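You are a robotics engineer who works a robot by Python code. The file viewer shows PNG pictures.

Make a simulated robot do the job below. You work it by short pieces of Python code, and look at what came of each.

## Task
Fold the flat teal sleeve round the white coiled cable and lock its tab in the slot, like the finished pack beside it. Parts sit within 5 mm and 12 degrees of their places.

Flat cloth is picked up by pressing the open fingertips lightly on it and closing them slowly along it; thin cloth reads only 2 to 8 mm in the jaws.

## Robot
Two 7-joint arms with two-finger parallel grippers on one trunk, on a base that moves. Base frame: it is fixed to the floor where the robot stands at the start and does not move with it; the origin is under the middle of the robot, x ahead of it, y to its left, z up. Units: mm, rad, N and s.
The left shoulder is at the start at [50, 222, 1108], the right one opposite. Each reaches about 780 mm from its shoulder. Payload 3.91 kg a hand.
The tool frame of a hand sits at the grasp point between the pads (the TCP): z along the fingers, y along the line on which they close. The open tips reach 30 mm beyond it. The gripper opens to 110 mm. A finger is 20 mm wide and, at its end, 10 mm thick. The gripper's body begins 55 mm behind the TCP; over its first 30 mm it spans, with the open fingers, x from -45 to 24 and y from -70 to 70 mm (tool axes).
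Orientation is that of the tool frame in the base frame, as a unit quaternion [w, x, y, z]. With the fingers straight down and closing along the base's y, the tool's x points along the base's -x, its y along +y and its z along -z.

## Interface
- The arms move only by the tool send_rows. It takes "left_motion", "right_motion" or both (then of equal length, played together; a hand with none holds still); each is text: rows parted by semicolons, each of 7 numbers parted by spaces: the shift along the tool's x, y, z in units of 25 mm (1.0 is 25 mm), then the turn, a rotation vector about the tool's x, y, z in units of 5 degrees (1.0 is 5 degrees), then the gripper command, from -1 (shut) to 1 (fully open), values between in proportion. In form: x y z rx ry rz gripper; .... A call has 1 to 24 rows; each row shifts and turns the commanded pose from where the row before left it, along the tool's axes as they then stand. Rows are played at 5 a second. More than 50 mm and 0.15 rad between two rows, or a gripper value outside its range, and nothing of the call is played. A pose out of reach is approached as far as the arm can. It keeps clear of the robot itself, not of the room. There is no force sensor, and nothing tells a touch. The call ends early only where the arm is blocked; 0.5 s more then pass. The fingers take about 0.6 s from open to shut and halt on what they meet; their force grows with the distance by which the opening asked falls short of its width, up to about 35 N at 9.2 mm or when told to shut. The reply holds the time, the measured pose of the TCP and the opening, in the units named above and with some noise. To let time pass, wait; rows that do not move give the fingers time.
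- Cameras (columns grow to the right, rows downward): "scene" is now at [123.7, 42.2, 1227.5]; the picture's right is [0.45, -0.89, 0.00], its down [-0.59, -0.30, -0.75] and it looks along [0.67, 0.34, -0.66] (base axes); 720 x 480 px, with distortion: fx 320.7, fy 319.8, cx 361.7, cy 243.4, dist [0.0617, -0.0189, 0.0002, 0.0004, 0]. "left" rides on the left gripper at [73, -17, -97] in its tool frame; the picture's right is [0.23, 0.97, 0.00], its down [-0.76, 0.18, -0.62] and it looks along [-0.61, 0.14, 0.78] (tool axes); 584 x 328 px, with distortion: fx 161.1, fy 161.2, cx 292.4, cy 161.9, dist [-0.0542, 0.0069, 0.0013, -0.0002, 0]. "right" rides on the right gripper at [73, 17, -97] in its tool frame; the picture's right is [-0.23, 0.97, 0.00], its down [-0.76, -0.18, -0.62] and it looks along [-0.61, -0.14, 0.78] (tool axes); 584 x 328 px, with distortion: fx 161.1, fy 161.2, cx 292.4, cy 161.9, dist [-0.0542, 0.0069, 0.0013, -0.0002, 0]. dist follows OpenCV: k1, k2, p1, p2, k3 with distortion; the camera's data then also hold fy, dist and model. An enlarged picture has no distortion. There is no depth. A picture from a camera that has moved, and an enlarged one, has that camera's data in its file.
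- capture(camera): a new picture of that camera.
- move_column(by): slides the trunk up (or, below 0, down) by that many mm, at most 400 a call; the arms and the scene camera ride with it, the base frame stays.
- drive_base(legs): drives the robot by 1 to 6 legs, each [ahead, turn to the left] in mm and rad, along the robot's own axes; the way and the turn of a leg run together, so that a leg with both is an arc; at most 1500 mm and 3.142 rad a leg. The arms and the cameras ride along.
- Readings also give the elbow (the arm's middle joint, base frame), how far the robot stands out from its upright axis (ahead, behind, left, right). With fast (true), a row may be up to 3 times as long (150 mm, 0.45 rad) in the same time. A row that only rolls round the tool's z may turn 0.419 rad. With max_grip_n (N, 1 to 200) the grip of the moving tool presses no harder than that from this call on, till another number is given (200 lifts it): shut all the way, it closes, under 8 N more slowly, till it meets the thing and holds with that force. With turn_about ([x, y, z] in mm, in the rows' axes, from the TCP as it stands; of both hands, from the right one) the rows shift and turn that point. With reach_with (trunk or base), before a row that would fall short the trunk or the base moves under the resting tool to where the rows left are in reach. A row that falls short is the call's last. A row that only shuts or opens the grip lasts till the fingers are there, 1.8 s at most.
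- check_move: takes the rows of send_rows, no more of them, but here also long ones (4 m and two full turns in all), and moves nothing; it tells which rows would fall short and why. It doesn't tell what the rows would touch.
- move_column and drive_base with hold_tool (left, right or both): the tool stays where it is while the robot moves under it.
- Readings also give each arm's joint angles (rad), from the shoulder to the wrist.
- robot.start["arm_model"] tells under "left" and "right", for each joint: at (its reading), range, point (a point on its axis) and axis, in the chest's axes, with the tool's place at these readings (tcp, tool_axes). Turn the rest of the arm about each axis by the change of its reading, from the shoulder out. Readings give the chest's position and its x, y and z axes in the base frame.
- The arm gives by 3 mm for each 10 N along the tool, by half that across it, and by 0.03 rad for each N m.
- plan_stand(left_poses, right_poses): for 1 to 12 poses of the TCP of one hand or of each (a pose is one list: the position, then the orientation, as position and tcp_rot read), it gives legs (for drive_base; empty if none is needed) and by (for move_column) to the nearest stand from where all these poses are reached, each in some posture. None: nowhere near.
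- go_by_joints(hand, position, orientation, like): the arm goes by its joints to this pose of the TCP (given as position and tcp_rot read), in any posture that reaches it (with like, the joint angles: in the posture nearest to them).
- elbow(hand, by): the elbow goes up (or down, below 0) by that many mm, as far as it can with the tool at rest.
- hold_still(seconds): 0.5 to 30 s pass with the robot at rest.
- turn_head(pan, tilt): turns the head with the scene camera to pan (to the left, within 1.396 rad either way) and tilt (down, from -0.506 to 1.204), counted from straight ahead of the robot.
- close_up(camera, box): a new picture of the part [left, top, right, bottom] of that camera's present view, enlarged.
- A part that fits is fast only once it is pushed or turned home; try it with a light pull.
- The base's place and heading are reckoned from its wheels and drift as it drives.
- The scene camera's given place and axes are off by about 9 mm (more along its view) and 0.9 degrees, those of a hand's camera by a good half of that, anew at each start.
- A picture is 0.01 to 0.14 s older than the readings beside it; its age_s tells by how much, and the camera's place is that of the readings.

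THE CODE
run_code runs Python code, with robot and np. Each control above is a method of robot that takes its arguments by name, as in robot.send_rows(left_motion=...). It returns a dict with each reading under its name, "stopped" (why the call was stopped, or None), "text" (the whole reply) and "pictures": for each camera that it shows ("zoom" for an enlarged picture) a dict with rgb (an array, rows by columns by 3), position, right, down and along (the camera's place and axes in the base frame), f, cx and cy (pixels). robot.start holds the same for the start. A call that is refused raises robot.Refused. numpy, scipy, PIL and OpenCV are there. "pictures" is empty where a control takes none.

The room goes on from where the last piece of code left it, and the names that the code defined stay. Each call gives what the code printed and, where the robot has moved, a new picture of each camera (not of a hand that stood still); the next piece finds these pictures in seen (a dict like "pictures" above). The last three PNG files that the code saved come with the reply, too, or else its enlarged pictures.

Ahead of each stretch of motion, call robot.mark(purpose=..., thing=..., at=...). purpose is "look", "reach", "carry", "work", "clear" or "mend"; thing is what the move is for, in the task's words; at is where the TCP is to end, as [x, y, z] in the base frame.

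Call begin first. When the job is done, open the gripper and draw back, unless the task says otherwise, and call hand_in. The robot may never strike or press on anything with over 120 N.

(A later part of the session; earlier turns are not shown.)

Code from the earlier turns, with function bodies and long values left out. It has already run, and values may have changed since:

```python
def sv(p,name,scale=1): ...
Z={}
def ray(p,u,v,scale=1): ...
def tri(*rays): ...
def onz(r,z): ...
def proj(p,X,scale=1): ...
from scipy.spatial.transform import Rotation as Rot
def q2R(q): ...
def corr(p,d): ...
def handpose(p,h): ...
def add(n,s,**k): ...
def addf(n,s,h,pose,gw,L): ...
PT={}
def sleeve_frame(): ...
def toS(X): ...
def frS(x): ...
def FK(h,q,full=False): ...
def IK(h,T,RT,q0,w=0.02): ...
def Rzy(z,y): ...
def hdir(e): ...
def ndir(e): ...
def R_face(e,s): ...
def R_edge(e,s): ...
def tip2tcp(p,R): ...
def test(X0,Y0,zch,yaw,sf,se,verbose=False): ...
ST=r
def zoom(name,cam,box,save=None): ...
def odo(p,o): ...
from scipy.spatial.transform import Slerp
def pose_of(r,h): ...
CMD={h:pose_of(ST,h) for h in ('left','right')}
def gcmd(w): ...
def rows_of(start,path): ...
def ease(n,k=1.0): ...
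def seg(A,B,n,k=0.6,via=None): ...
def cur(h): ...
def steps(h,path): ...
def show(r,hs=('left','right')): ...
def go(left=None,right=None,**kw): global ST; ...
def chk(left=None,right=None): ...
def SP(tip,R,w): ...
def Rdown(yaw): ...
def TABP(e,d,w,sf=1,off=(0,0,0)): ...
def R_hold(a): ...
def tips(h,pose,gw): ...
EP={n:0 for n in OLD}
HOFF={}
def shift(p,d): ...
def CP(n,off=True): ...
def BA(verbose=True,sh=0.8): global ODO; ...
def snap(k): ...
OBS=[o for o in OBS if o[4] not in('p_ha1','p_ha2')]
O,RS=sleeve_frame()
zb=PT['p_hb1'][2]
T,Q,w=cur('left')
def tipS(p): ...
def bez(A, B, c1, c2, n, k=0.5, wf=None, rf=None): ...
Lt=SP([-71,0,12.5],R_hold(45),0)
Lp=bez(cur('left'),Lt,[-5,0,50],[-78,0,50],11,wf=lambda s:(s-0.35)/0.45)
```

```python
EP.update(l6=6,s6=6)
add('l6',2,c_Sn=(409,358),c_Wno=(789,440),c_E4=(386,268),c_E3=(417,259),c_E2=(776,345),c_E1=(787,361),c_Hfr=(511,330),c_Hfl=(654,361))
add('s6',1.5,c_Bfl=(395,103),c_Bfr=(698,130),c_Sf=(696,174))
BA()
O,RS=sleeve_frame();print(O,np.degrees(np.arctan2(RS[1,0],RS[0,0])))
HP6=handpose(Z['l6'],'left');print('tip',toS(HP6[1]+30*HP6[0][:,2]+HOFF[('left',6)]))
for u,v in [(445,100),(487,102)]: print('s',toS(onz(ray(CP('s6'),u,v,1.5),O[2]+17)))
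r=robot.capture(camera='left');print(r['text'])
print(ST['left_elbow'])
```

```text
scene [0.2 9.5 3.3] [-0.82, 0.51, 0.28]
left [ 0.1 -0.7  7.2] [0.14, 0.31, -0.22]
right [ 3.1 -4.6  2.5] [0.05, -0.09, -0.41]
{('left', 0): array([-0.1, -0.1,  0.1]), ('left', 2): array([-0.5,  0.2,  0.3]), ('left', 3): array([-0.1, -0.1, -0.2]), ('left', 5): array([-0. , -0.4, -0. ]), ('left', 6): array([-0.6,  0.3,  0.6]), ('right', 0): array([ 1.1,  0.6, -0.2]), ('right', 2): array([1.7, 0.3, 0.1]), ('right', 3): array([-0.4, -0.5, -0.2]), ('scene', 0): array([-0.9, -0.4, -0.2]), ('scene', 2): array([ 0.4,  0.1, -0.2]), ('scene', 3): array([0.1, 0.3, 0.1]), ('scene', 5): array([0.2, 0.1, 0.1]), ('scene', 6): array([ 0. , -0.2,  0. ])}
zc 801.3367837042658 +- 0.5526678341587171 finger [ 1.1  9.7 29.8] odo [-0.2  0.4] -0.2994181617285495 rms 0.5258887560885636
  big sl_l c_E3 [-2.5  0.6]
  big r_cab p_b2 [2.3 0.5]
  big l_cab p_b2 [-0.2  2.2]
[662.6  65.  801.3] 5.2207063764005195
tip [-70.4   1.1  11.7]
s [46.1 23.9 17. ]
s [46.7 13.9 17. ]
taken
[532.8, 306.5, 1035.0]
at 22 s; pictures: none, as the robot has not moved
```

```python
BIAS={'left':np.zeros(3),'right':np.zeros(3)}
def meas(h,n=None):
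    t,R=pose_of(ST,h);tip=t+30*R[:,2]
    p=robot.capture(camera=h)['pictures'][h];R2,t2=handpose(p,h)
    return toS(tip),toS(t2+30*R2[:,2])
def B(h,P): return (P[0]-RS@BIAS[h],P[1],P[2])
print(meas('left'),tipS(cur('left')));print(meas('right'),tipS(cur('right')))
CR=np.array([0,-161.7,-0.5])
def TABP(e,d,w,off=(0,0,0)): return SP(CR+d*hdir(e)+off,R_face(e,1),w)
BIAS['right']=np.array([-2.9,-193.3,3.0])-tipS(cur('right'));print(BIAS)
T,Q,w=cur('left');Lt=(T+RS@np.array([1.0,-0.5,-7.6]),Q,0)
Rt=B('right',TABP(8,4.5,16))
robot.mark(purpose='reach',thing='teal sleeve (left hand holds the base) and its tab (right hand)',at=Rt[0].tolist())
r=go(seg(cur('left'),Lt,5,k=0.8),seg(cur('right'),Rt,5,k=0.8),max_grip_n=200)
zoom('r7','right',[245,85,345,175],2)
zoom('s7','scene',[490,130,580,195],1.5)
print(meas('left'),tipS(cur('left')));print(meas('right'),tipS(cur('right')))
```

```text
(array([-70.7,   0.2,  12. ]), array([-69.7,   0.7,  11.1])) [-71.2   0.1  12.6]
(array([  -2.5, -192.9,    3.2]), array([  -2.8, -192.4,    3.1])) [  -2.4 -192.1    3.6]
{'left': array([0., 0., 0.]), 'right': array([-0.5, -1.2, -0.6])}
left tcp [572.6  56.1 829.1] err [ 1.  -0.2  1.5] rot err [0.25, -0.47, 0.22] tipS [-69.1  -0.6   6.7] w 0.0 q [1.646, 0.188, -1.838, 2.288, -2.361, 1.749, -1.035]
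right tcp [ 680.2 -129.6  805.4] err [-0.7 -0.8 -0.9] rot err [-0.03, -0.21, -0.09] tipS [  -0.1 -165.7   -0.1] w 16.0 q [0.37, 0.698, -0.265, 1.491, -0.988, 1.421, -2.985]
stopped None clock 24.1 chest [219.7, 11.1, 1017.1] [218.4, 10.7, 0.111]
(array([-69.1,  -0.6,   6.7]), array([-69. ,   1. ,   6.1])) [-70.2  -0.4   5. ]
(array([  -0.1, -165.7,   -0.1]), array([  -1.6, -166.9,    0.4])) [   0.5 -165.     0.8]
at 24 s; pictures: scene, right, left, r7.png, s7.png
```

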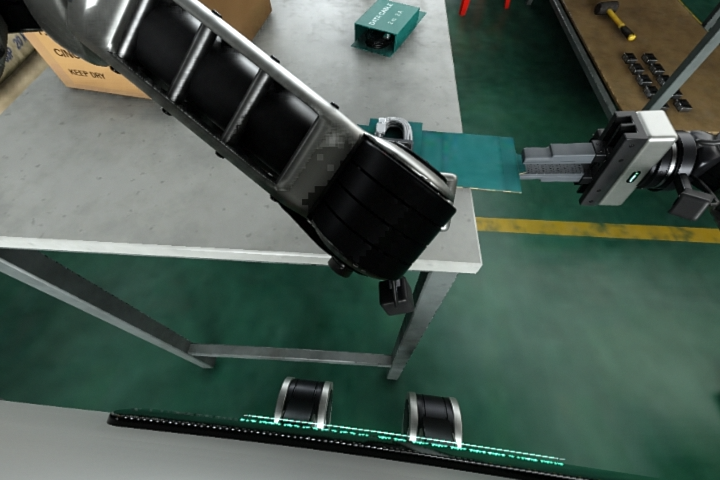

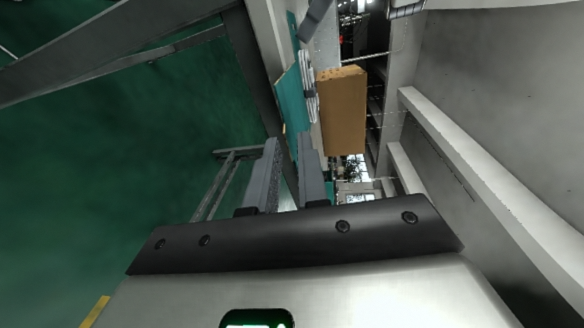

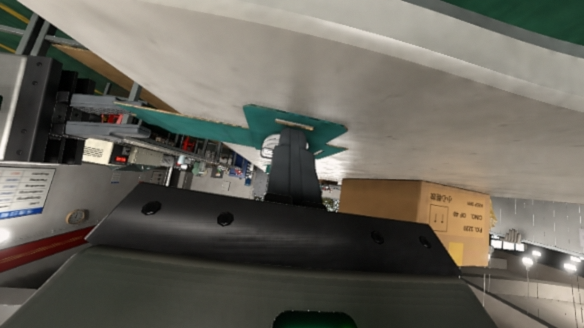

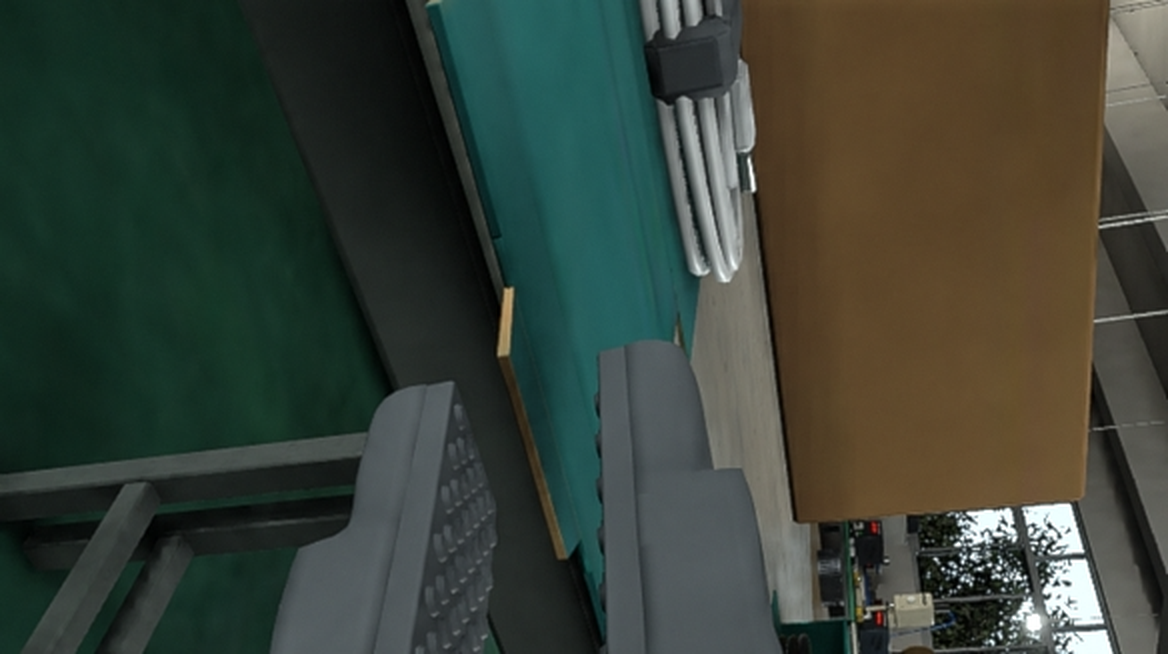

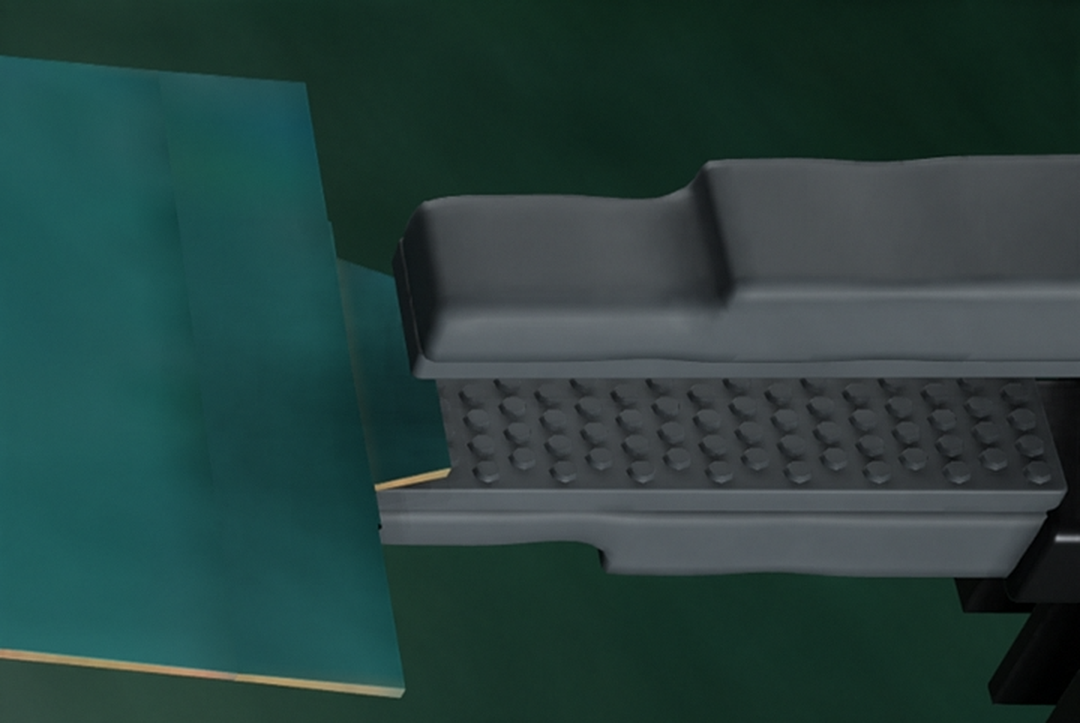

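```python
EP.update(r7=7,s7=7)
HP7=handpose(Z['r7'],'right')
add('r7',2,p_Tn=(511,357),p_Tf=(570,555),p_Fn=(440,4),p_Trn=(515,288))
add('s7',1.5,p_Tn=(450,469),p_Fn=(404,688),p_Ff=(305,84),p_Trn=(375,484))
addf('r7',2,'right',HP7,16,[(1,-1,454,381),(1,1,598,353)])
addf('s7',1.5,'right',HP7,16,[(1,1,414,377)])
BA()
O,RS=sleeve_frame();print(O,np.degrees(np.arctan2(RS[1,0],RS[0,0])))
t=HP7[1]+HOFF[('right',7)]
print('tip',toS(t+30*HP7[0][:,2]),'cmd',tipS(cur('right')))
for a in ('p_Tn','p_Tf','p_Trn','p_Fn','p_Ff'): print(a,toS(PT[a]),(PT[a]-t)@HP7[0])
print(np.degrees(Rot.from_matrix(HP7[0]@CMD['right'][1].T).as_rotvec()))
```

```text
scene [-0.1  9.6  3.3] [-0.82, 0.56, 0.29]
left [ 0.2 -0.8  7.4] [0.14, 0.26, -0.22]
right [ 3.1 -4.7  2.7] [0.05, -0.13, -0.39]
{('left', 0): array([-0. , -0.1,  0.1]), ('left', 2): array([-0.5,  0.1,  0.3]), ('left', 3): array([-0.1, -0.2, -0.3]), ('left', 5): array([-0.2, -0.6,  0.1]), ('left', 6): array([-0.8,  0.1,  0.6]), ('right', 0): array([ 0.9,  0.5, -0.1]), ('right', 2): array([1.4, 0.1, 0.3]), ('right', 3): array([-0.7, -0.7, -0.1]), ('right', 7): array([ 0.6,  1.6, -0.5]), ('scene', 0): array([-0.8, -0.4, -0.3]), ('scene', 2): array([ 0.4,  0. , -0.2]), ('scene', 3): array([-0. ,  0.2,  0.1]), ('scene', 5): array([0.3, 0. , 0.1]), ('scene', 6): array([ 0.1, -0.3,  0. ]), ('scene', 7): array([-0. ,  0.2, -0.1])}
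zc 801.3406527882082 +- 0.4973407586336018 finger [ 1.   9.7 29.8] odo [-0.3  0.5] -0.29426973769328174 rms 0.5317213387621027
  big sl_l c_E3 [-2.5  0.6]
  big r_cab p_b2 [2.4 0.5]
  big l_cab p_b2 [-0.2  2.2]
  big r_f (-1, 1, 838, 240) [-0.7 -2. ]
[662.5  64.8 801.3] 5.182905017512533
tip [  -0.6 -165.2   -0.1] cmd [   0.8 -164.8    0.8]
p_Tn [ -15.  -171.     0.3] [14.5 -0.4 24.2]
p_Tf [  14.5 -170.9    0.5] [-15.1  -0.2  24.3]
p_Trn [ -18.9 -162.1    0.3] [18.4  0.8 33. ]
p_Fn [ -50.1 -161.4    0.4] [49.5  1.1 33.6]
p_Ff [  49.  -161.3    0.8] [-49.5   1.4  33.8]
[ 0.1 -0.1 -0.1]
at 24 s; pictures: none, as the robot has not moved
```

```python
BIAS['right']=np.array([-1.0,-0.4,-0.9]);CR=np.array([0,-161.7,-0.4])
P=B('right',TABP(8,4.6,16))
robot.mark(purpose='reach',thing='sleeve tab',at=P[0].tolist())
r=go(right=[(P[0],P[1],8),(P[0],P[1],0),(P[0],P[1],0),(P[0],P[1],0)])
print(r['right_gripper_width'])
Rp=[B('right',TABP(8+102*s,4.6,0)) for s in ease(20,0.6)]
print(steps('right',Rp))
robot.mark(purpose='work',thing='sleeve tab (fold it up on its crease)',at=Rp[-1][0].tolist())
r=go(right=Rp)
zoom('r8','right',[235,85,355,175],2)
zoom('l8','left',[70,70,190,150],2)
```

```text
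left tcp [572.6  56.1 829.1] err [ 1.  -0.2  1.5] rot err [0.25, -0.47, 0.22] tipS [-68.9  -0.4   6.7] w 0.0 q [1.646, 0.188, -1.838, 2.288, -2.363, 1.747, -1.035]
right tcp [ 678.7 -130.7  805.4] err [-2.4 -0.9 -1.3] rot err [0.13, -0.04, -0.06] tipS [  -1.5 -166.5   -0.1] w 0.0 q [0.37, 0.698, -0.264, 1.491, -0.986, 1.421, -2.985]
stopped None clock 24.9 chest [219.7, 11.2, 1017.0] [218.4, 10.7, 0.111]
0.0
(np.float64(4.1), 0.119)
left tcp [572.8  55.7 829.2] err [ 1.2 -0.6  1.6] rot err [0.15, -0.47, 0.18] tipS [-68.8  -0.9   6.8] w 0.0 q [1.653, 0.183, -1.855, 2.286, -2.365, 1.735, -1.021]
right tcp [678.  -85.2 835.3] err [ 1.  -1.3  0.9] rot err [0.06, -0.14, -0.04] tipS [   2.  -161.1    5.8] w 0.0 q [1.515, 0.489, -1.52, 1.691, -1.744, 1.925, -1.944]
stopped None clock 29.3 chest [219.6, 11.4, 1019.2] [218.3, 10.7, 0.111]
at 29 s; pictures: scene, right, r8.png, l8.png
```

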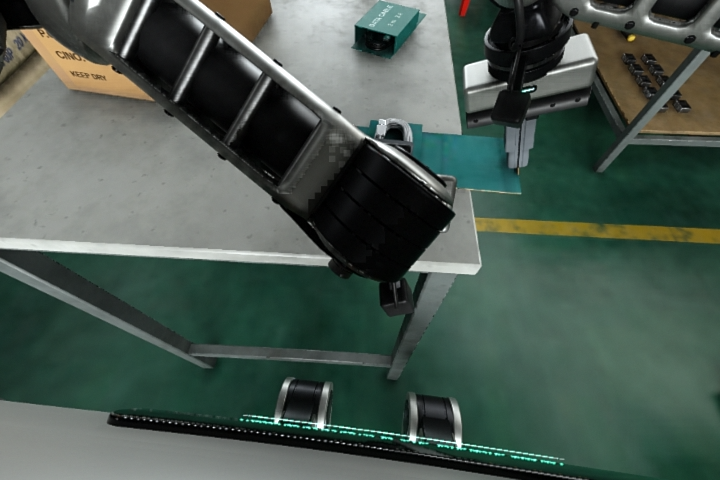

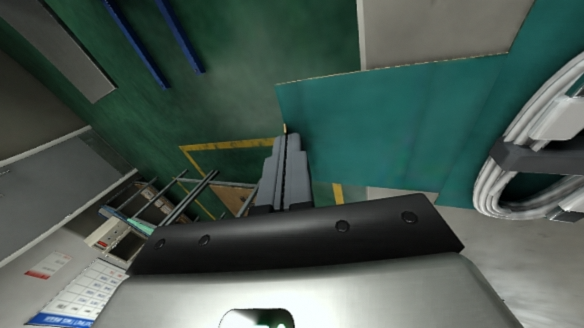

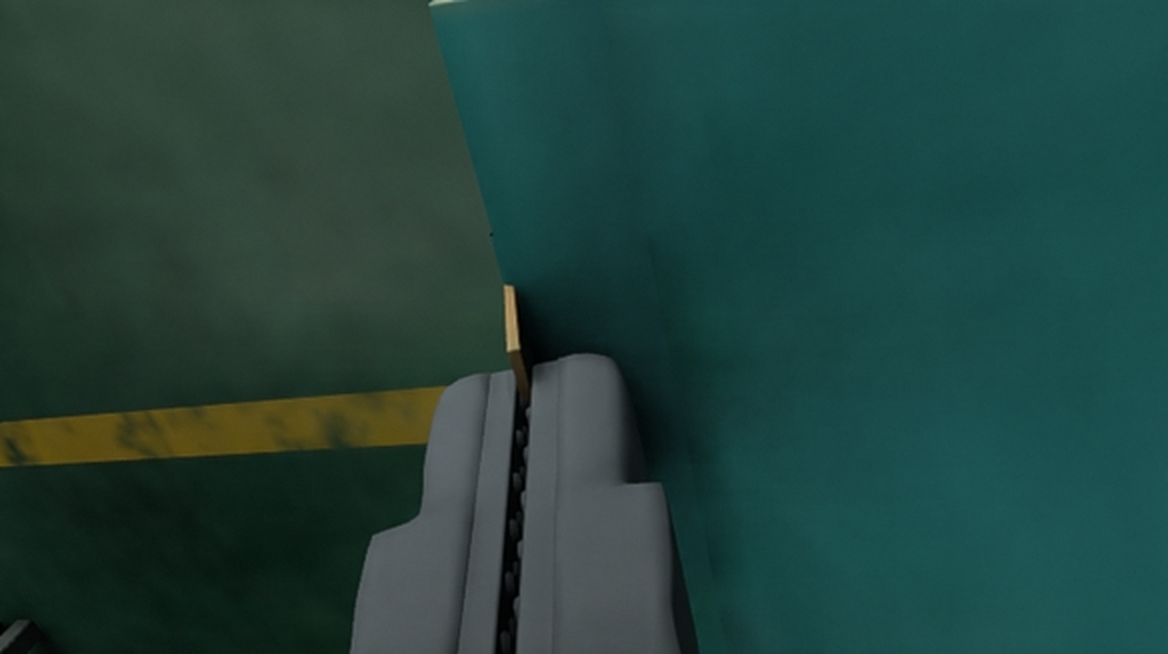

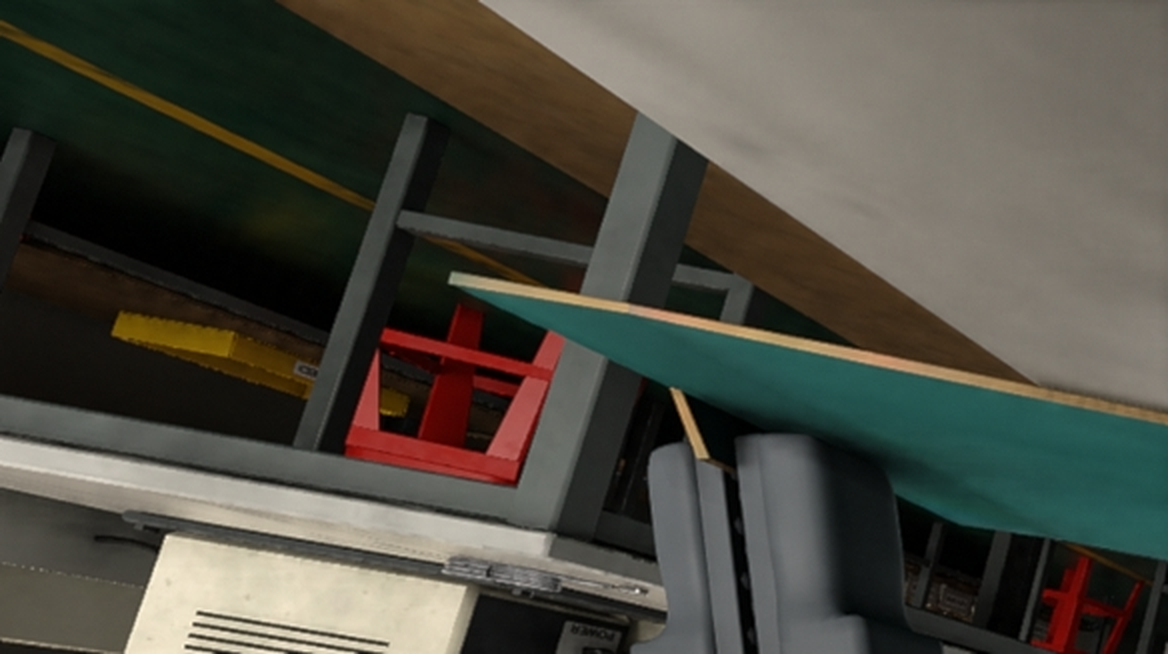

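```python
P=B('right',TABP(110,6.3,12))
robot.mark(purpose='clear',thing='sleeve tab',at=P[0].tolist())
r=go(right=[B('right',TABP(110,4.6,6)),B('right',TABP(110,5.5,12)),P,P])
zoom('r9','right',[235,85,355,175],2)
zoom('l9','left',[100,90,190,150],2)
```

```text
left tcp [572.8  55.6 829.1] err [ 1.2 -0.7  1.5] rot err [0.25, -0.47, 0.22] tipS [-68.8  -0.9   6.7] w 0.0 q [1.653, 0.183, -1.855, 2.286, -2.365, 1.735, -1.021]
right tcp [677.3 -86.1 834.3] err [ 0.4 -2.7 -1.7] rot err [0.07, -0.25, -0.02] tipS [   1.2 -161.9    4.8] w 11.7 q [1.562, 0.489, -1.58, 1.695, -1.705, 1.883, -1.936]
stopped None clock 30.4 chest [219.8, 11.3, 1019.3] [218.4, 10.7, 0.111]
at 30 s; pictures: scene, right, r9.png, l9.png
```

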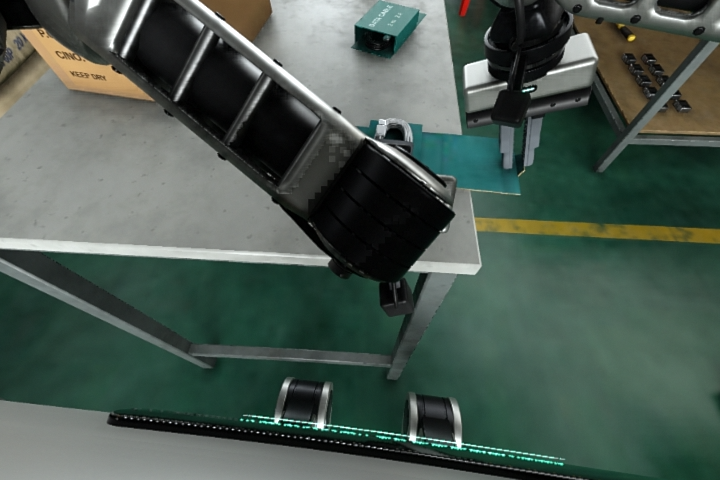

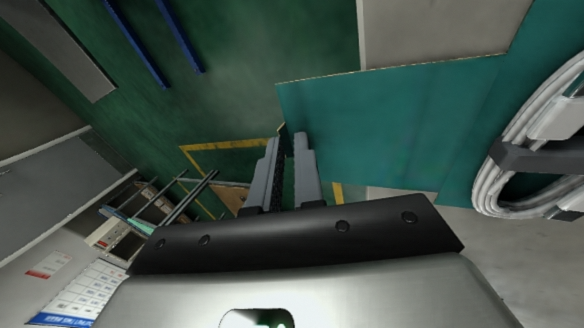

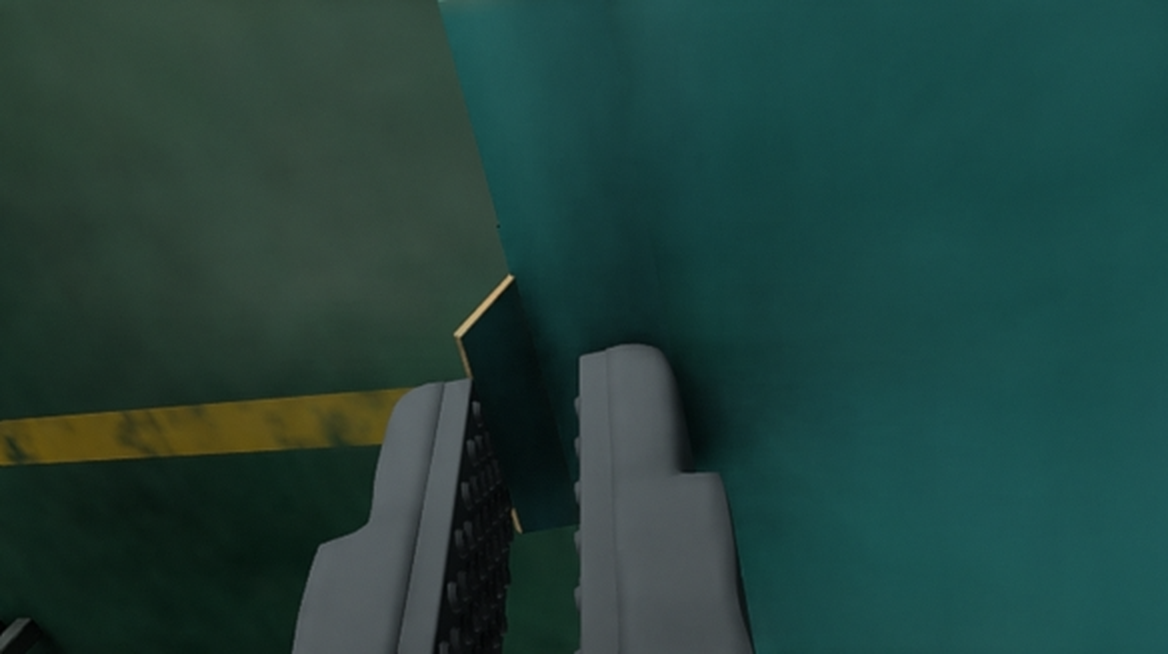

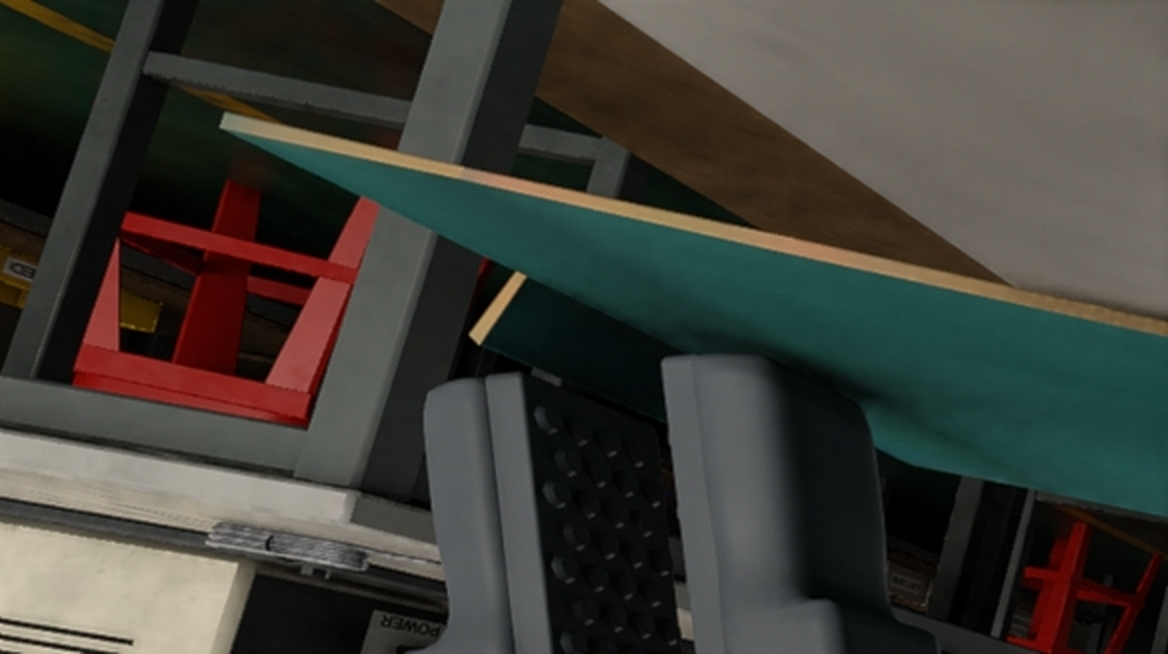

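```python
def onu(n,u,v,s,u0):
    o,d=ray(CP(n),u,v,s);o=toS(o);d=d@RS
    return o+d*(u0-o[0])/d[0]
def ang(a,b): d=b-a;return round(float(np.degrees(np.arctan2(d[2],-d[1]))%360),1),round(float(np.hypot(d[1],d[2])),1)
for n,a,b in (('r8',(509,287),(514,350)),('l8',(674,390),(703,459)),('r9',(511,277),(457,335)),('l9',(520,276),(476,341))):
    A=onu(n,*a,2,-18.9+1);Bq=onu(n,*b,2,-15+1);print(n,A,Bq,ang(A,Bq))
for n,L in (('l8',[(451,279),(631,310),(1036,391)]),('l9',[(222,121),(463,174),(1012,296)])):
    print([onu(n,*a,2,-49.5) for a in L])
hp=handpose(Z['r9'],'right');print(toS(hp[1]+30*hp[0][:,2]),tipS(cur('right')))
print('tool frame',[(frS(onu('r9',*a,2,u))-hp[1])@hp[0] for a,u in (((511,277),-17.9),((457,335),-14))])
```

```text
r8 [ -17.9 -161.5    0.7] [ -14.  -158.8    8.4] (109.3, 8.2)
l8 [ -17.9 -162.5    0.3] [ -14.  -159.6    8.5] (109.6, 8.7)
r9 [ -17.9 -162.4   -1.8] [ -14.  -168.1    4.7] (49.2, 8.6)
l9 [ -17.9 -163.1   -1.7] [ -14.  -168.4    5.2] (52.5, 8.6)
[array([ -49.5, -162.1,   -0.2]), array([ -49.5, -144. ,   -1. ]), array([ -49.5, -100.1,   -1.4])]
[array([ -49.5, -162.4,   -2.3]), array([ -49.5, -144.3,   -2. ]), array([ -49.5, -100.3,   -1.4])]
[   0.6 -160.5    4.2] [   1.  -159.1    6.4]
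tool frame [array([18.5,  0.2, 36.3]), array([14.6, -7.3, 32.1])]
at 30 s; pictures: none, as the robot has not moved
```

```python
CR=np.array([0,-162.3,-1.7]);BIAS['right']=np.array([-1.0,-0.8,-0.9])
Rt=B('right',TABP(6,12,10))
Rp=bez(cur('right'),Rt,[0,-160,26],[0,-190,20],15,k=0.5)
print(steps('right',Rp));print([np.round(tipS(p)[1:]).astype(int).tolist() for p in Rp])
# clearance of the fingertips from the tab's tip
for p in Rp:
    q=(frS([0,-168.3,5])-p[0])@p[1];print(np.round(q[1:]).tolist(),end='')
chk(right=Rp)
```

```text
(np.float64(7.5), 0.155)
[[-159, 9], [-160, 11], [-161, 13], [-163, 16], [-165, 17], [-168, 18], [-171, 18], [-174, 18], [-176, 16], [-178, 14], [-178, 11], [-178, 8], [-177, 5], [-175, 3], [-173, 0]]
[-8.0, 36.0][-7.0, 37.0][-6.0, 39.0][-6.0, 40.0][-5.0, 42.0][-4.0, 43.0][-3.0, 43.0][-3.0, 44.0][-2.0, 44.0][-1.0, 43.0][-1.0, 42.0][1.0, 40.0][2.0, 38.0][3.0, 36.0][5.0, 35.0]every row is in reach
at 30 s; pictures: scene
```

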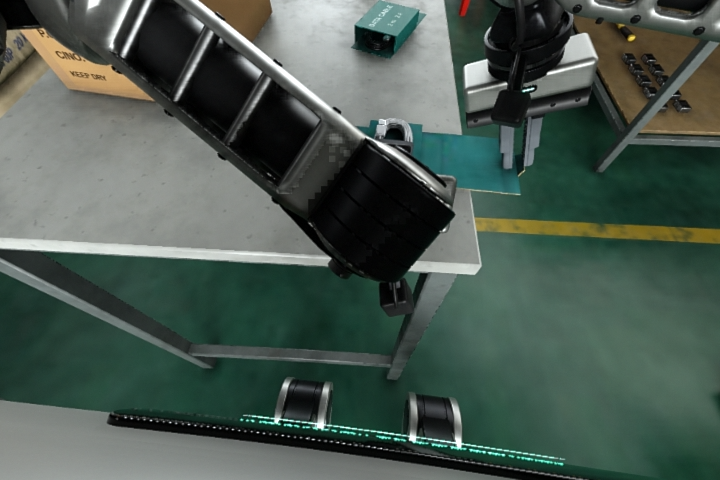

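```python
Rt=B('right',TABP(6,12,8.8))
Rp=bez(cur('right'),Rt,[0,-160,26],[0,-190,20],17,k=0.5,wf=lambda s:1.0*(s>0.3))
print(steps('right',Rp))
robot.mark(purpose='reach',thing='sleeve tab (it sprang back; crease it further)',at=Rt[0].tolist())
r=go(right=Rp)
zoom('r10','right',[245,85,345,175],2)
zoom('l10','left',[90,85,180,145],2)
```

```text
(np.float64(6.6), 0.137)
left tcp [572.8  55.6 829.1] err [ 1.2 -0.7  1.5] rot err [0.25, -0.47, 0.22] tipS [-68.8  -0.9   6.7] w 0.0 q [1.662, 0.183, -1.854, 2.288, -2.356, 1.733, -1.021]
right tcp [ 680.7 -139.4  803.8] err [-1.1 -1.9 -1.1] rot err [0.24, 0.05, 0.25] tipS [  -0.4 -175.2   -0.6] w 8.9 q [0.36, 0.682, -0.236, 1.449, -0.963, 1.463, -3.014]
stopped None clock 34.3 chest [220.4, 11.8, 1016.5] [218.3, 10.7, 0.111]
at 34 s; pictures: scene, right, r10.png, l10.png
```

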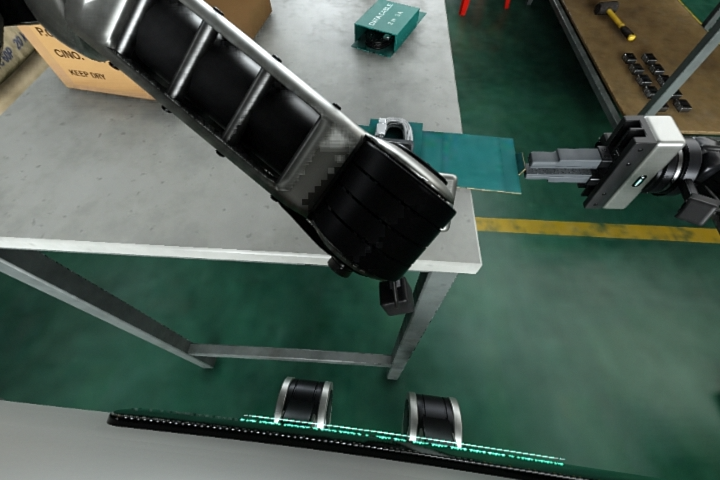

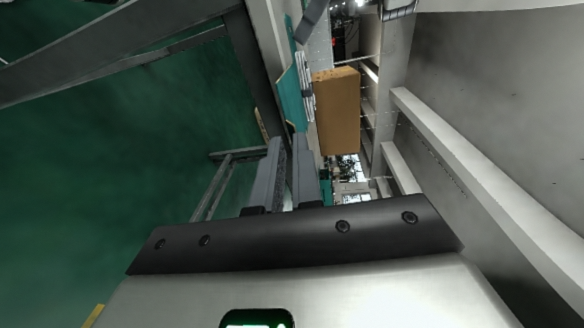

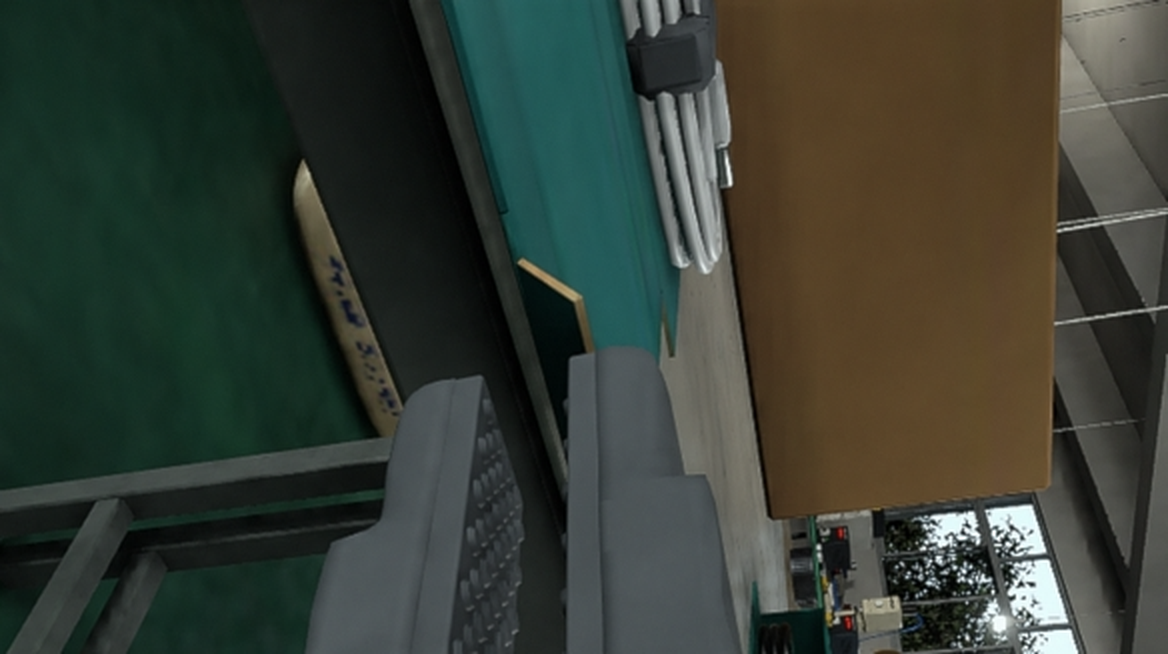

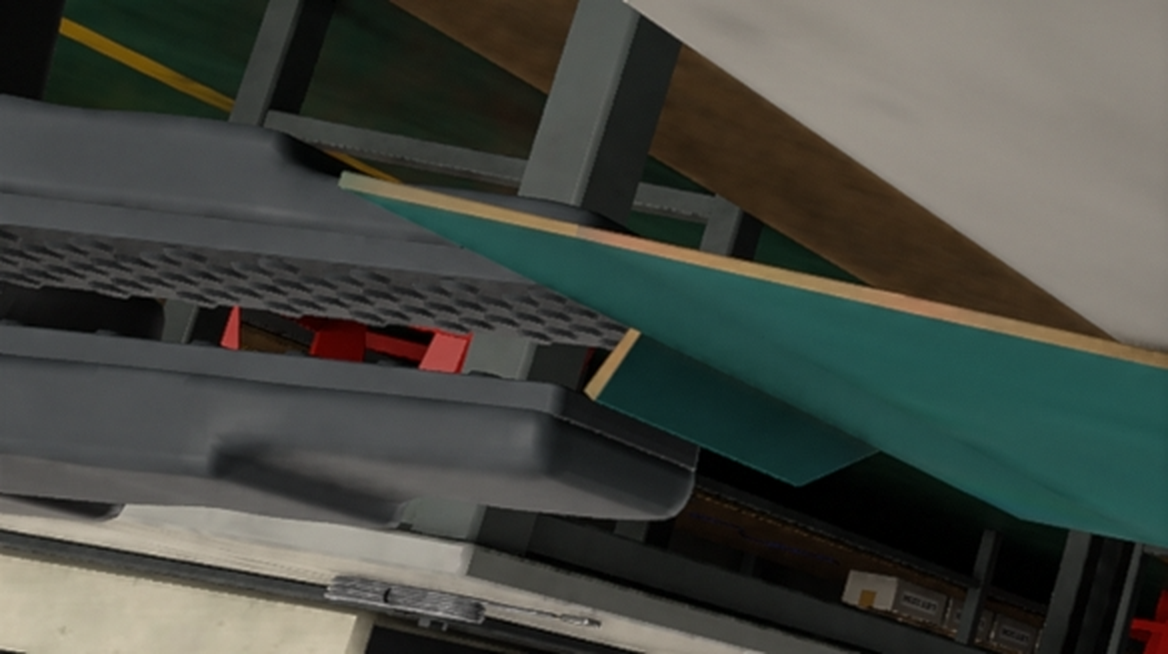

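```python
def intool(n,u,v,s,x0,h='right'):
    R,t=handpose(Z[n],h);o,d=ray(CP(n,False),u,v,s);o=(o-t)@R;d=d@R
    return o+d*(x0-o[0])/d[0]
print('root',intool('r10',520,262,2,18.5),'tip',intool('r10',580,299,2,14.6),'fingers',intool('r10',483,376,2,9.7),intool('r10',569,357,2,9.7))
for n,a,b in (('r10',(520,262),(580,299)),('l10',(634,332),(591,394))):
    A=onu(n,*a,2,-18.9);Bq=onu(n,*b,2,-15);print(n,A,Bq,ang(A,Bq))
print([onu('l10',*a,2,-49.5) for a in [(341,181),(578,232),(1110,346)]])
```

```text
root [18.5  1.2 39.9] tip [14.6  7.8 34.7] fingers [ 9.7 -5.2 29.8] [ 9.7  5.3 30.2]
r10 [ -18.9 -164.4   -0.8] [ -15.  -169.     6.3] (57.5, 8.4)
l10 [ -18.9 -162.4   -1.6] [ -15.  -167.7    5. ] (51.3, 8.4)
[array([ -49.5, -162.3,   -2.3]), array([ -49.5, -144.4,   -2.1]), array([ -49.5, -101.3,   -1.9])]
at 34 s; pictures: none, as the robot has not moved
```

```python
def rel(h,d,w=None):
    T,Q,w0=cur(h);return (T+RS@np.array(d,float),Q,w0 if w is None else w)
Rt=rel('right',[0,14.2,1.0])
robot.mark(purpose='work',thing='sleeve tab (fold it further over)',at=Rt[0].tolist())
r=go(right=seg(cur('right'),Rt,7,k=0.5,via=rel('right',[0,5,1.2])[0]))
zoom('r11','right',[245,85,345,175],2)
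zoom('l11','left',[90,85,180,145],2)
```

```text
left tcp [572.8  55.7 829.1] err [ 1.2 -0.6  1.5] rot err [0.25, -0.47, 0.22] tipS [-68.8  -0.8   6.7] w 0.0 q [1.662, 0.183, -1.852, 2.288, -2.356, 1.733, -1.021]
right tcp [ 679.7 -126.1  805.3] err [-0.9 -2.7 -0.6] rot err [0.31, 0.05, 0.09] tipS [  -0.2 -161.9    1. ] w 8.9 q [0.361, 0.667, -0.251, 1.475, -0.981, 1.429, -2.997]
stopped None clock 35.9 chest [220.4, 11.7, 1016.5] [218.4, 10.7, 0.111]
at 36 s; pictures: scene, right, r11.png, l11.png
```

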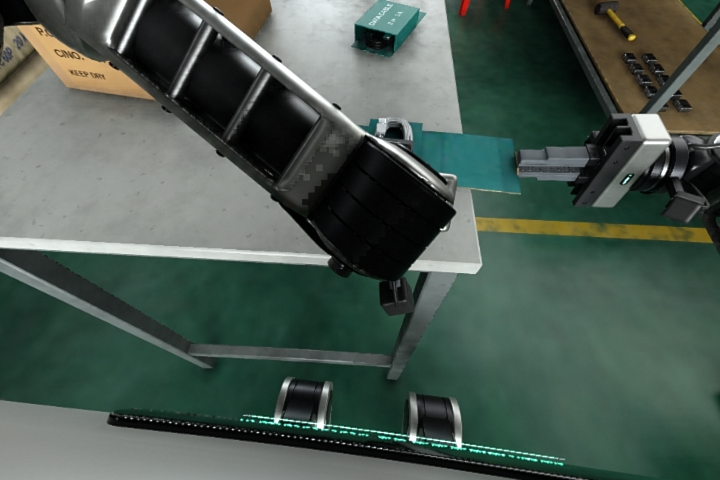

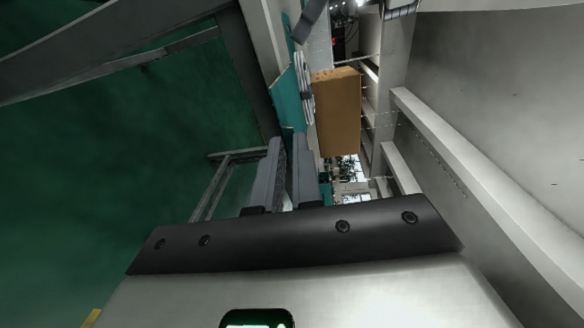

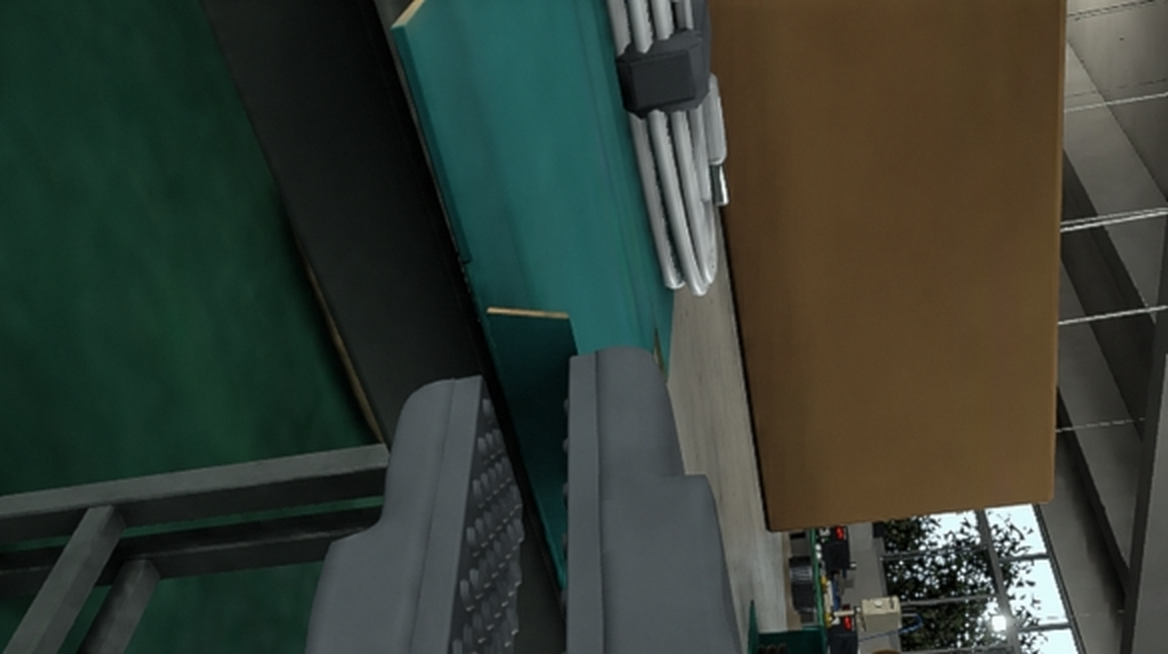

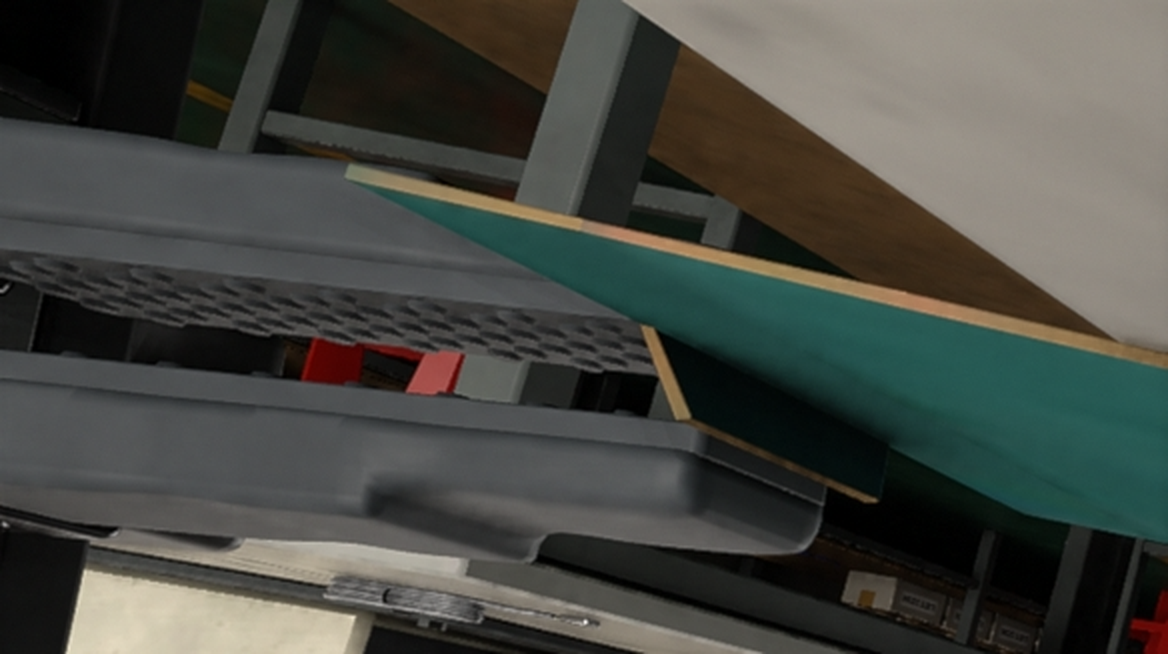

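```python
for x0 in (18.5,17.5,16.5): print('root',intool('r11',488,311,2,x0),'tip',intool('r11',569,316,2,x0-3.9),'corner',intool('r11',398,28,2,x0+31))
for n,a,b in (('r11',(488,311),(569,316)),('l11',(647,327),(683,418))):
    A=onu(n,*a,2,-18.9);Bq=onu(n,*b,2,-15);print(n,A,Bq,ang(A,Bq))
print([onu('l11',*a,2,-49.5) for a in [(347,173),(582,226),(1113,346)]])
hp=handpose(Z['r11'],'right');print(toS(hp[1]+30*hp[0][:,2]),tipS(cur('right')))
print('upper finger edge',onu('l11',692,423,2,-9.7),onu('l10',558,386,2,-9.7))
```

```text
root [18.5 -2.1 28.2] tip [14.6  6.4 30.8] corner [49.5 -2.7 28.2]
root [17.5 -2.5 30.4] tip [13.6  6.2 32.9] corner [48.5 -3.7 33. ]
root [16.5 -2.9 32.5] tip [12.6  6.  34.9] corner [47.5 -4.6 37.9]
r11 [ -18.9 -162.4   -1. ] [ -15.  -159.     7.3] (112.6, 9.0)
l11 [ -18.9 -161.4   -2.3] [ -15.  -158.8    5.7] (108.0, 8.4)
[array([ -49.5, -162.1,   -3. ]), array([ -49.5, -144.1,   -2.7]), array([ -49.5, -101. ,   -1.9])]
[  -0.5 -160.7    1. ] [   1.  -159.2    1.5]
upper finger edge [  -9.7 -161.8    5. ] [  -9.7 -175.2    3.8]
at 36 s; pictures: none, as the robot has not moved
```

```python
Rt=rel('right',[0,8.5,-0.8])
robot.mark(purpose='work',thing='sleeve tab (press its crease)',at=Rt[0].tolist())
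Rp=seg(cur('right'),Rt,5,k=0.5)+[(Rt[0],Rt[1],8.8),(Rt[0],Rt[1],5.6),(Rt[0],Rt[1],5.6),(Rt[0],Rt[1],5.6)]
r=go(right=Rp)
zoom('r12','right',[245,85,345,175],2)
zoom('l12','left',[90,85,180,145],2)
```

```text
left tcp [572.7  55.7 829.1] err [ 1.1 -0.6  1.5] rot err [0.25, -0.47, 0.22] tipS [-68.9  -0.8   6.7] w 0.0 q [1.662, 0.183, -1.852, 2.288, -2.356, 1.733, -1.021]
right tcp [ 677.7 -116.8  804.3] err [-2.1 -1.9 -0.8] rot err [0.31, 0.05, 0.09] tipS [  -1.3 -152.4   -0. ] w 8.3 q [0.361, 0.654, -0.262, 1.491, -0.993, 1.41, -2.988]
stopped None clock 38.3 chest [220.4, 11.8, 1016.5] [218.4, 10.7, 0.111]
at 38 s; pictures: scene, right, r12.png, l12.png
```

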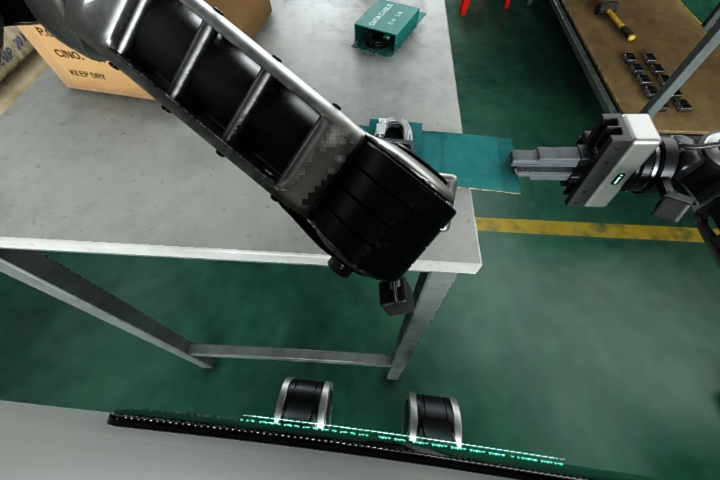

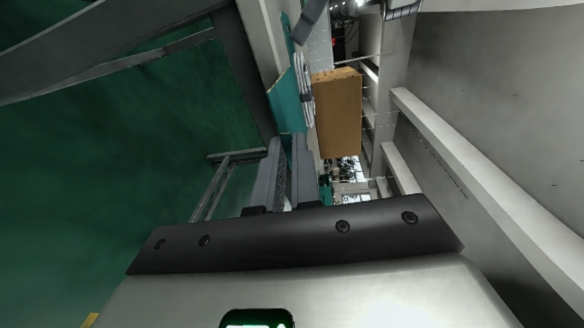

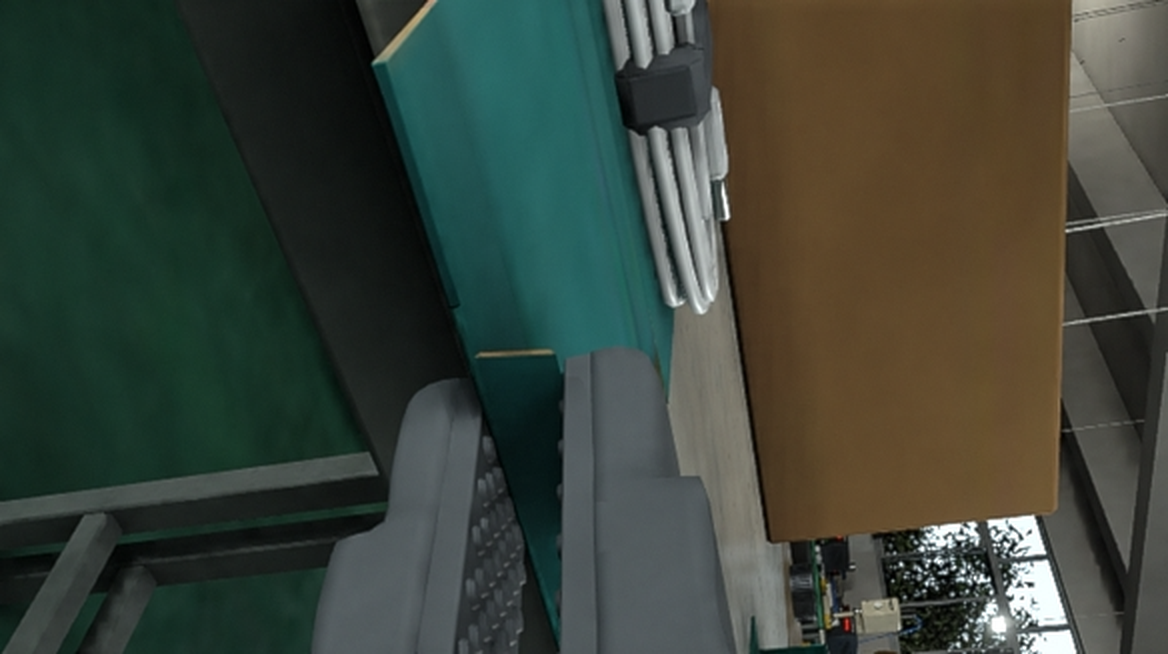

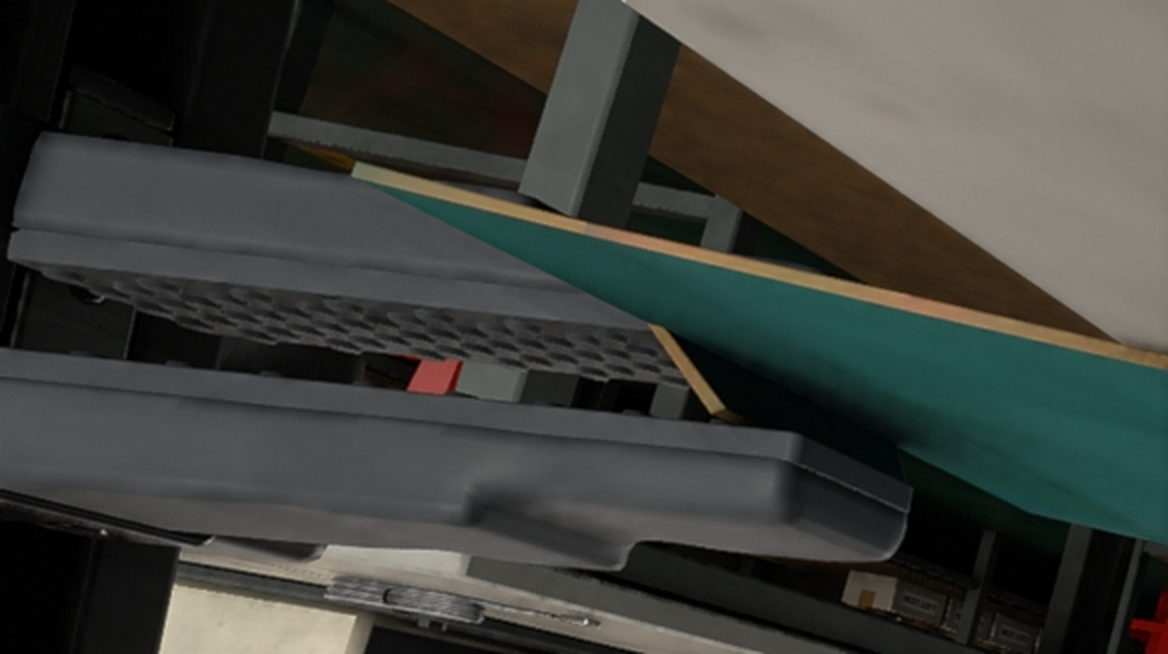

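```python
for x0 in (18.5,18): print('root',intool('r12',476,356,2,x0),'tip',intool('r12',553,352,2,x0-3.9),'corner',intool('r12',379,65,2,x0+31))
print(intool('r12',565,358,2,9.7))
for n,a,b in (('r12',(476,356),(553,352)),('l12',(655,327),(718,412))):
    A=onu(n,*a,2,-18.9);Bq=onu(n,*b,2,-15);print(n,A,Bq,ang(A,Bq))
print([onu('l12',*a,2,-49.5) for a in [(353,170),(587,228),(1113,346)]])
print('upper finger edge',onu('l12',795,434,2,-9.7))
r=robot.hold_still(seconds=0.5);ST=r;show(r)
zoom('l12b','left',[120,105,165,135],2)
```

```text
root [18.5 -2.8 17.9] tip [14.6  4.7 22.8] corner [49.5 -2.9 15.7]
root [18.  -3.  18.9] tip [14.1  4.5 23.8] corner [49.  -3.4 17.9]
[ 9.7  4.8 30.2]
r12 [ -18.9 -162.8   -1.7] [ -15.  -157.2    5.2] (129.3, 9.0)
l12 [ -18.9 -160.7   -2.5] [ -15.  -155.8    4.3] (125.7, 8.4)
[array([ -49.5, -161.7,   -3.4]), array([ -49.5, -143.8,   -2.6]), array([ -49.5, -101. ,   -1.9])]
upper finger edge [  -9.7 -151.9    4. ]
left tcp [572.7  55.7 829.1] err [ 1.1 -0.6  1.5] rot err [0.25, -0.47, 0.22] tipS [-68.9  -0.8   6.7] w 0.0 q [1.662, 0.183, -1.852, 2.288, -2.356, 1.733, -1.021]
right tcp [ 677.7 -116.9  804.3] err [-2.1 -2.  -0.8] rot err [0.31, 0.05, 0.09] tipS [  -1.3 -152.5   -0. ] w 8.3 q [0.361, 0.654, -0.262, 1.491, -0.993, 1.41, -2.988]
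stopped None clock 38.8 chest [220.4, 11.8, 1016.5] [218.4, 10.7, 0.111]
at 39 s; pictures: scene, l12b.png
```

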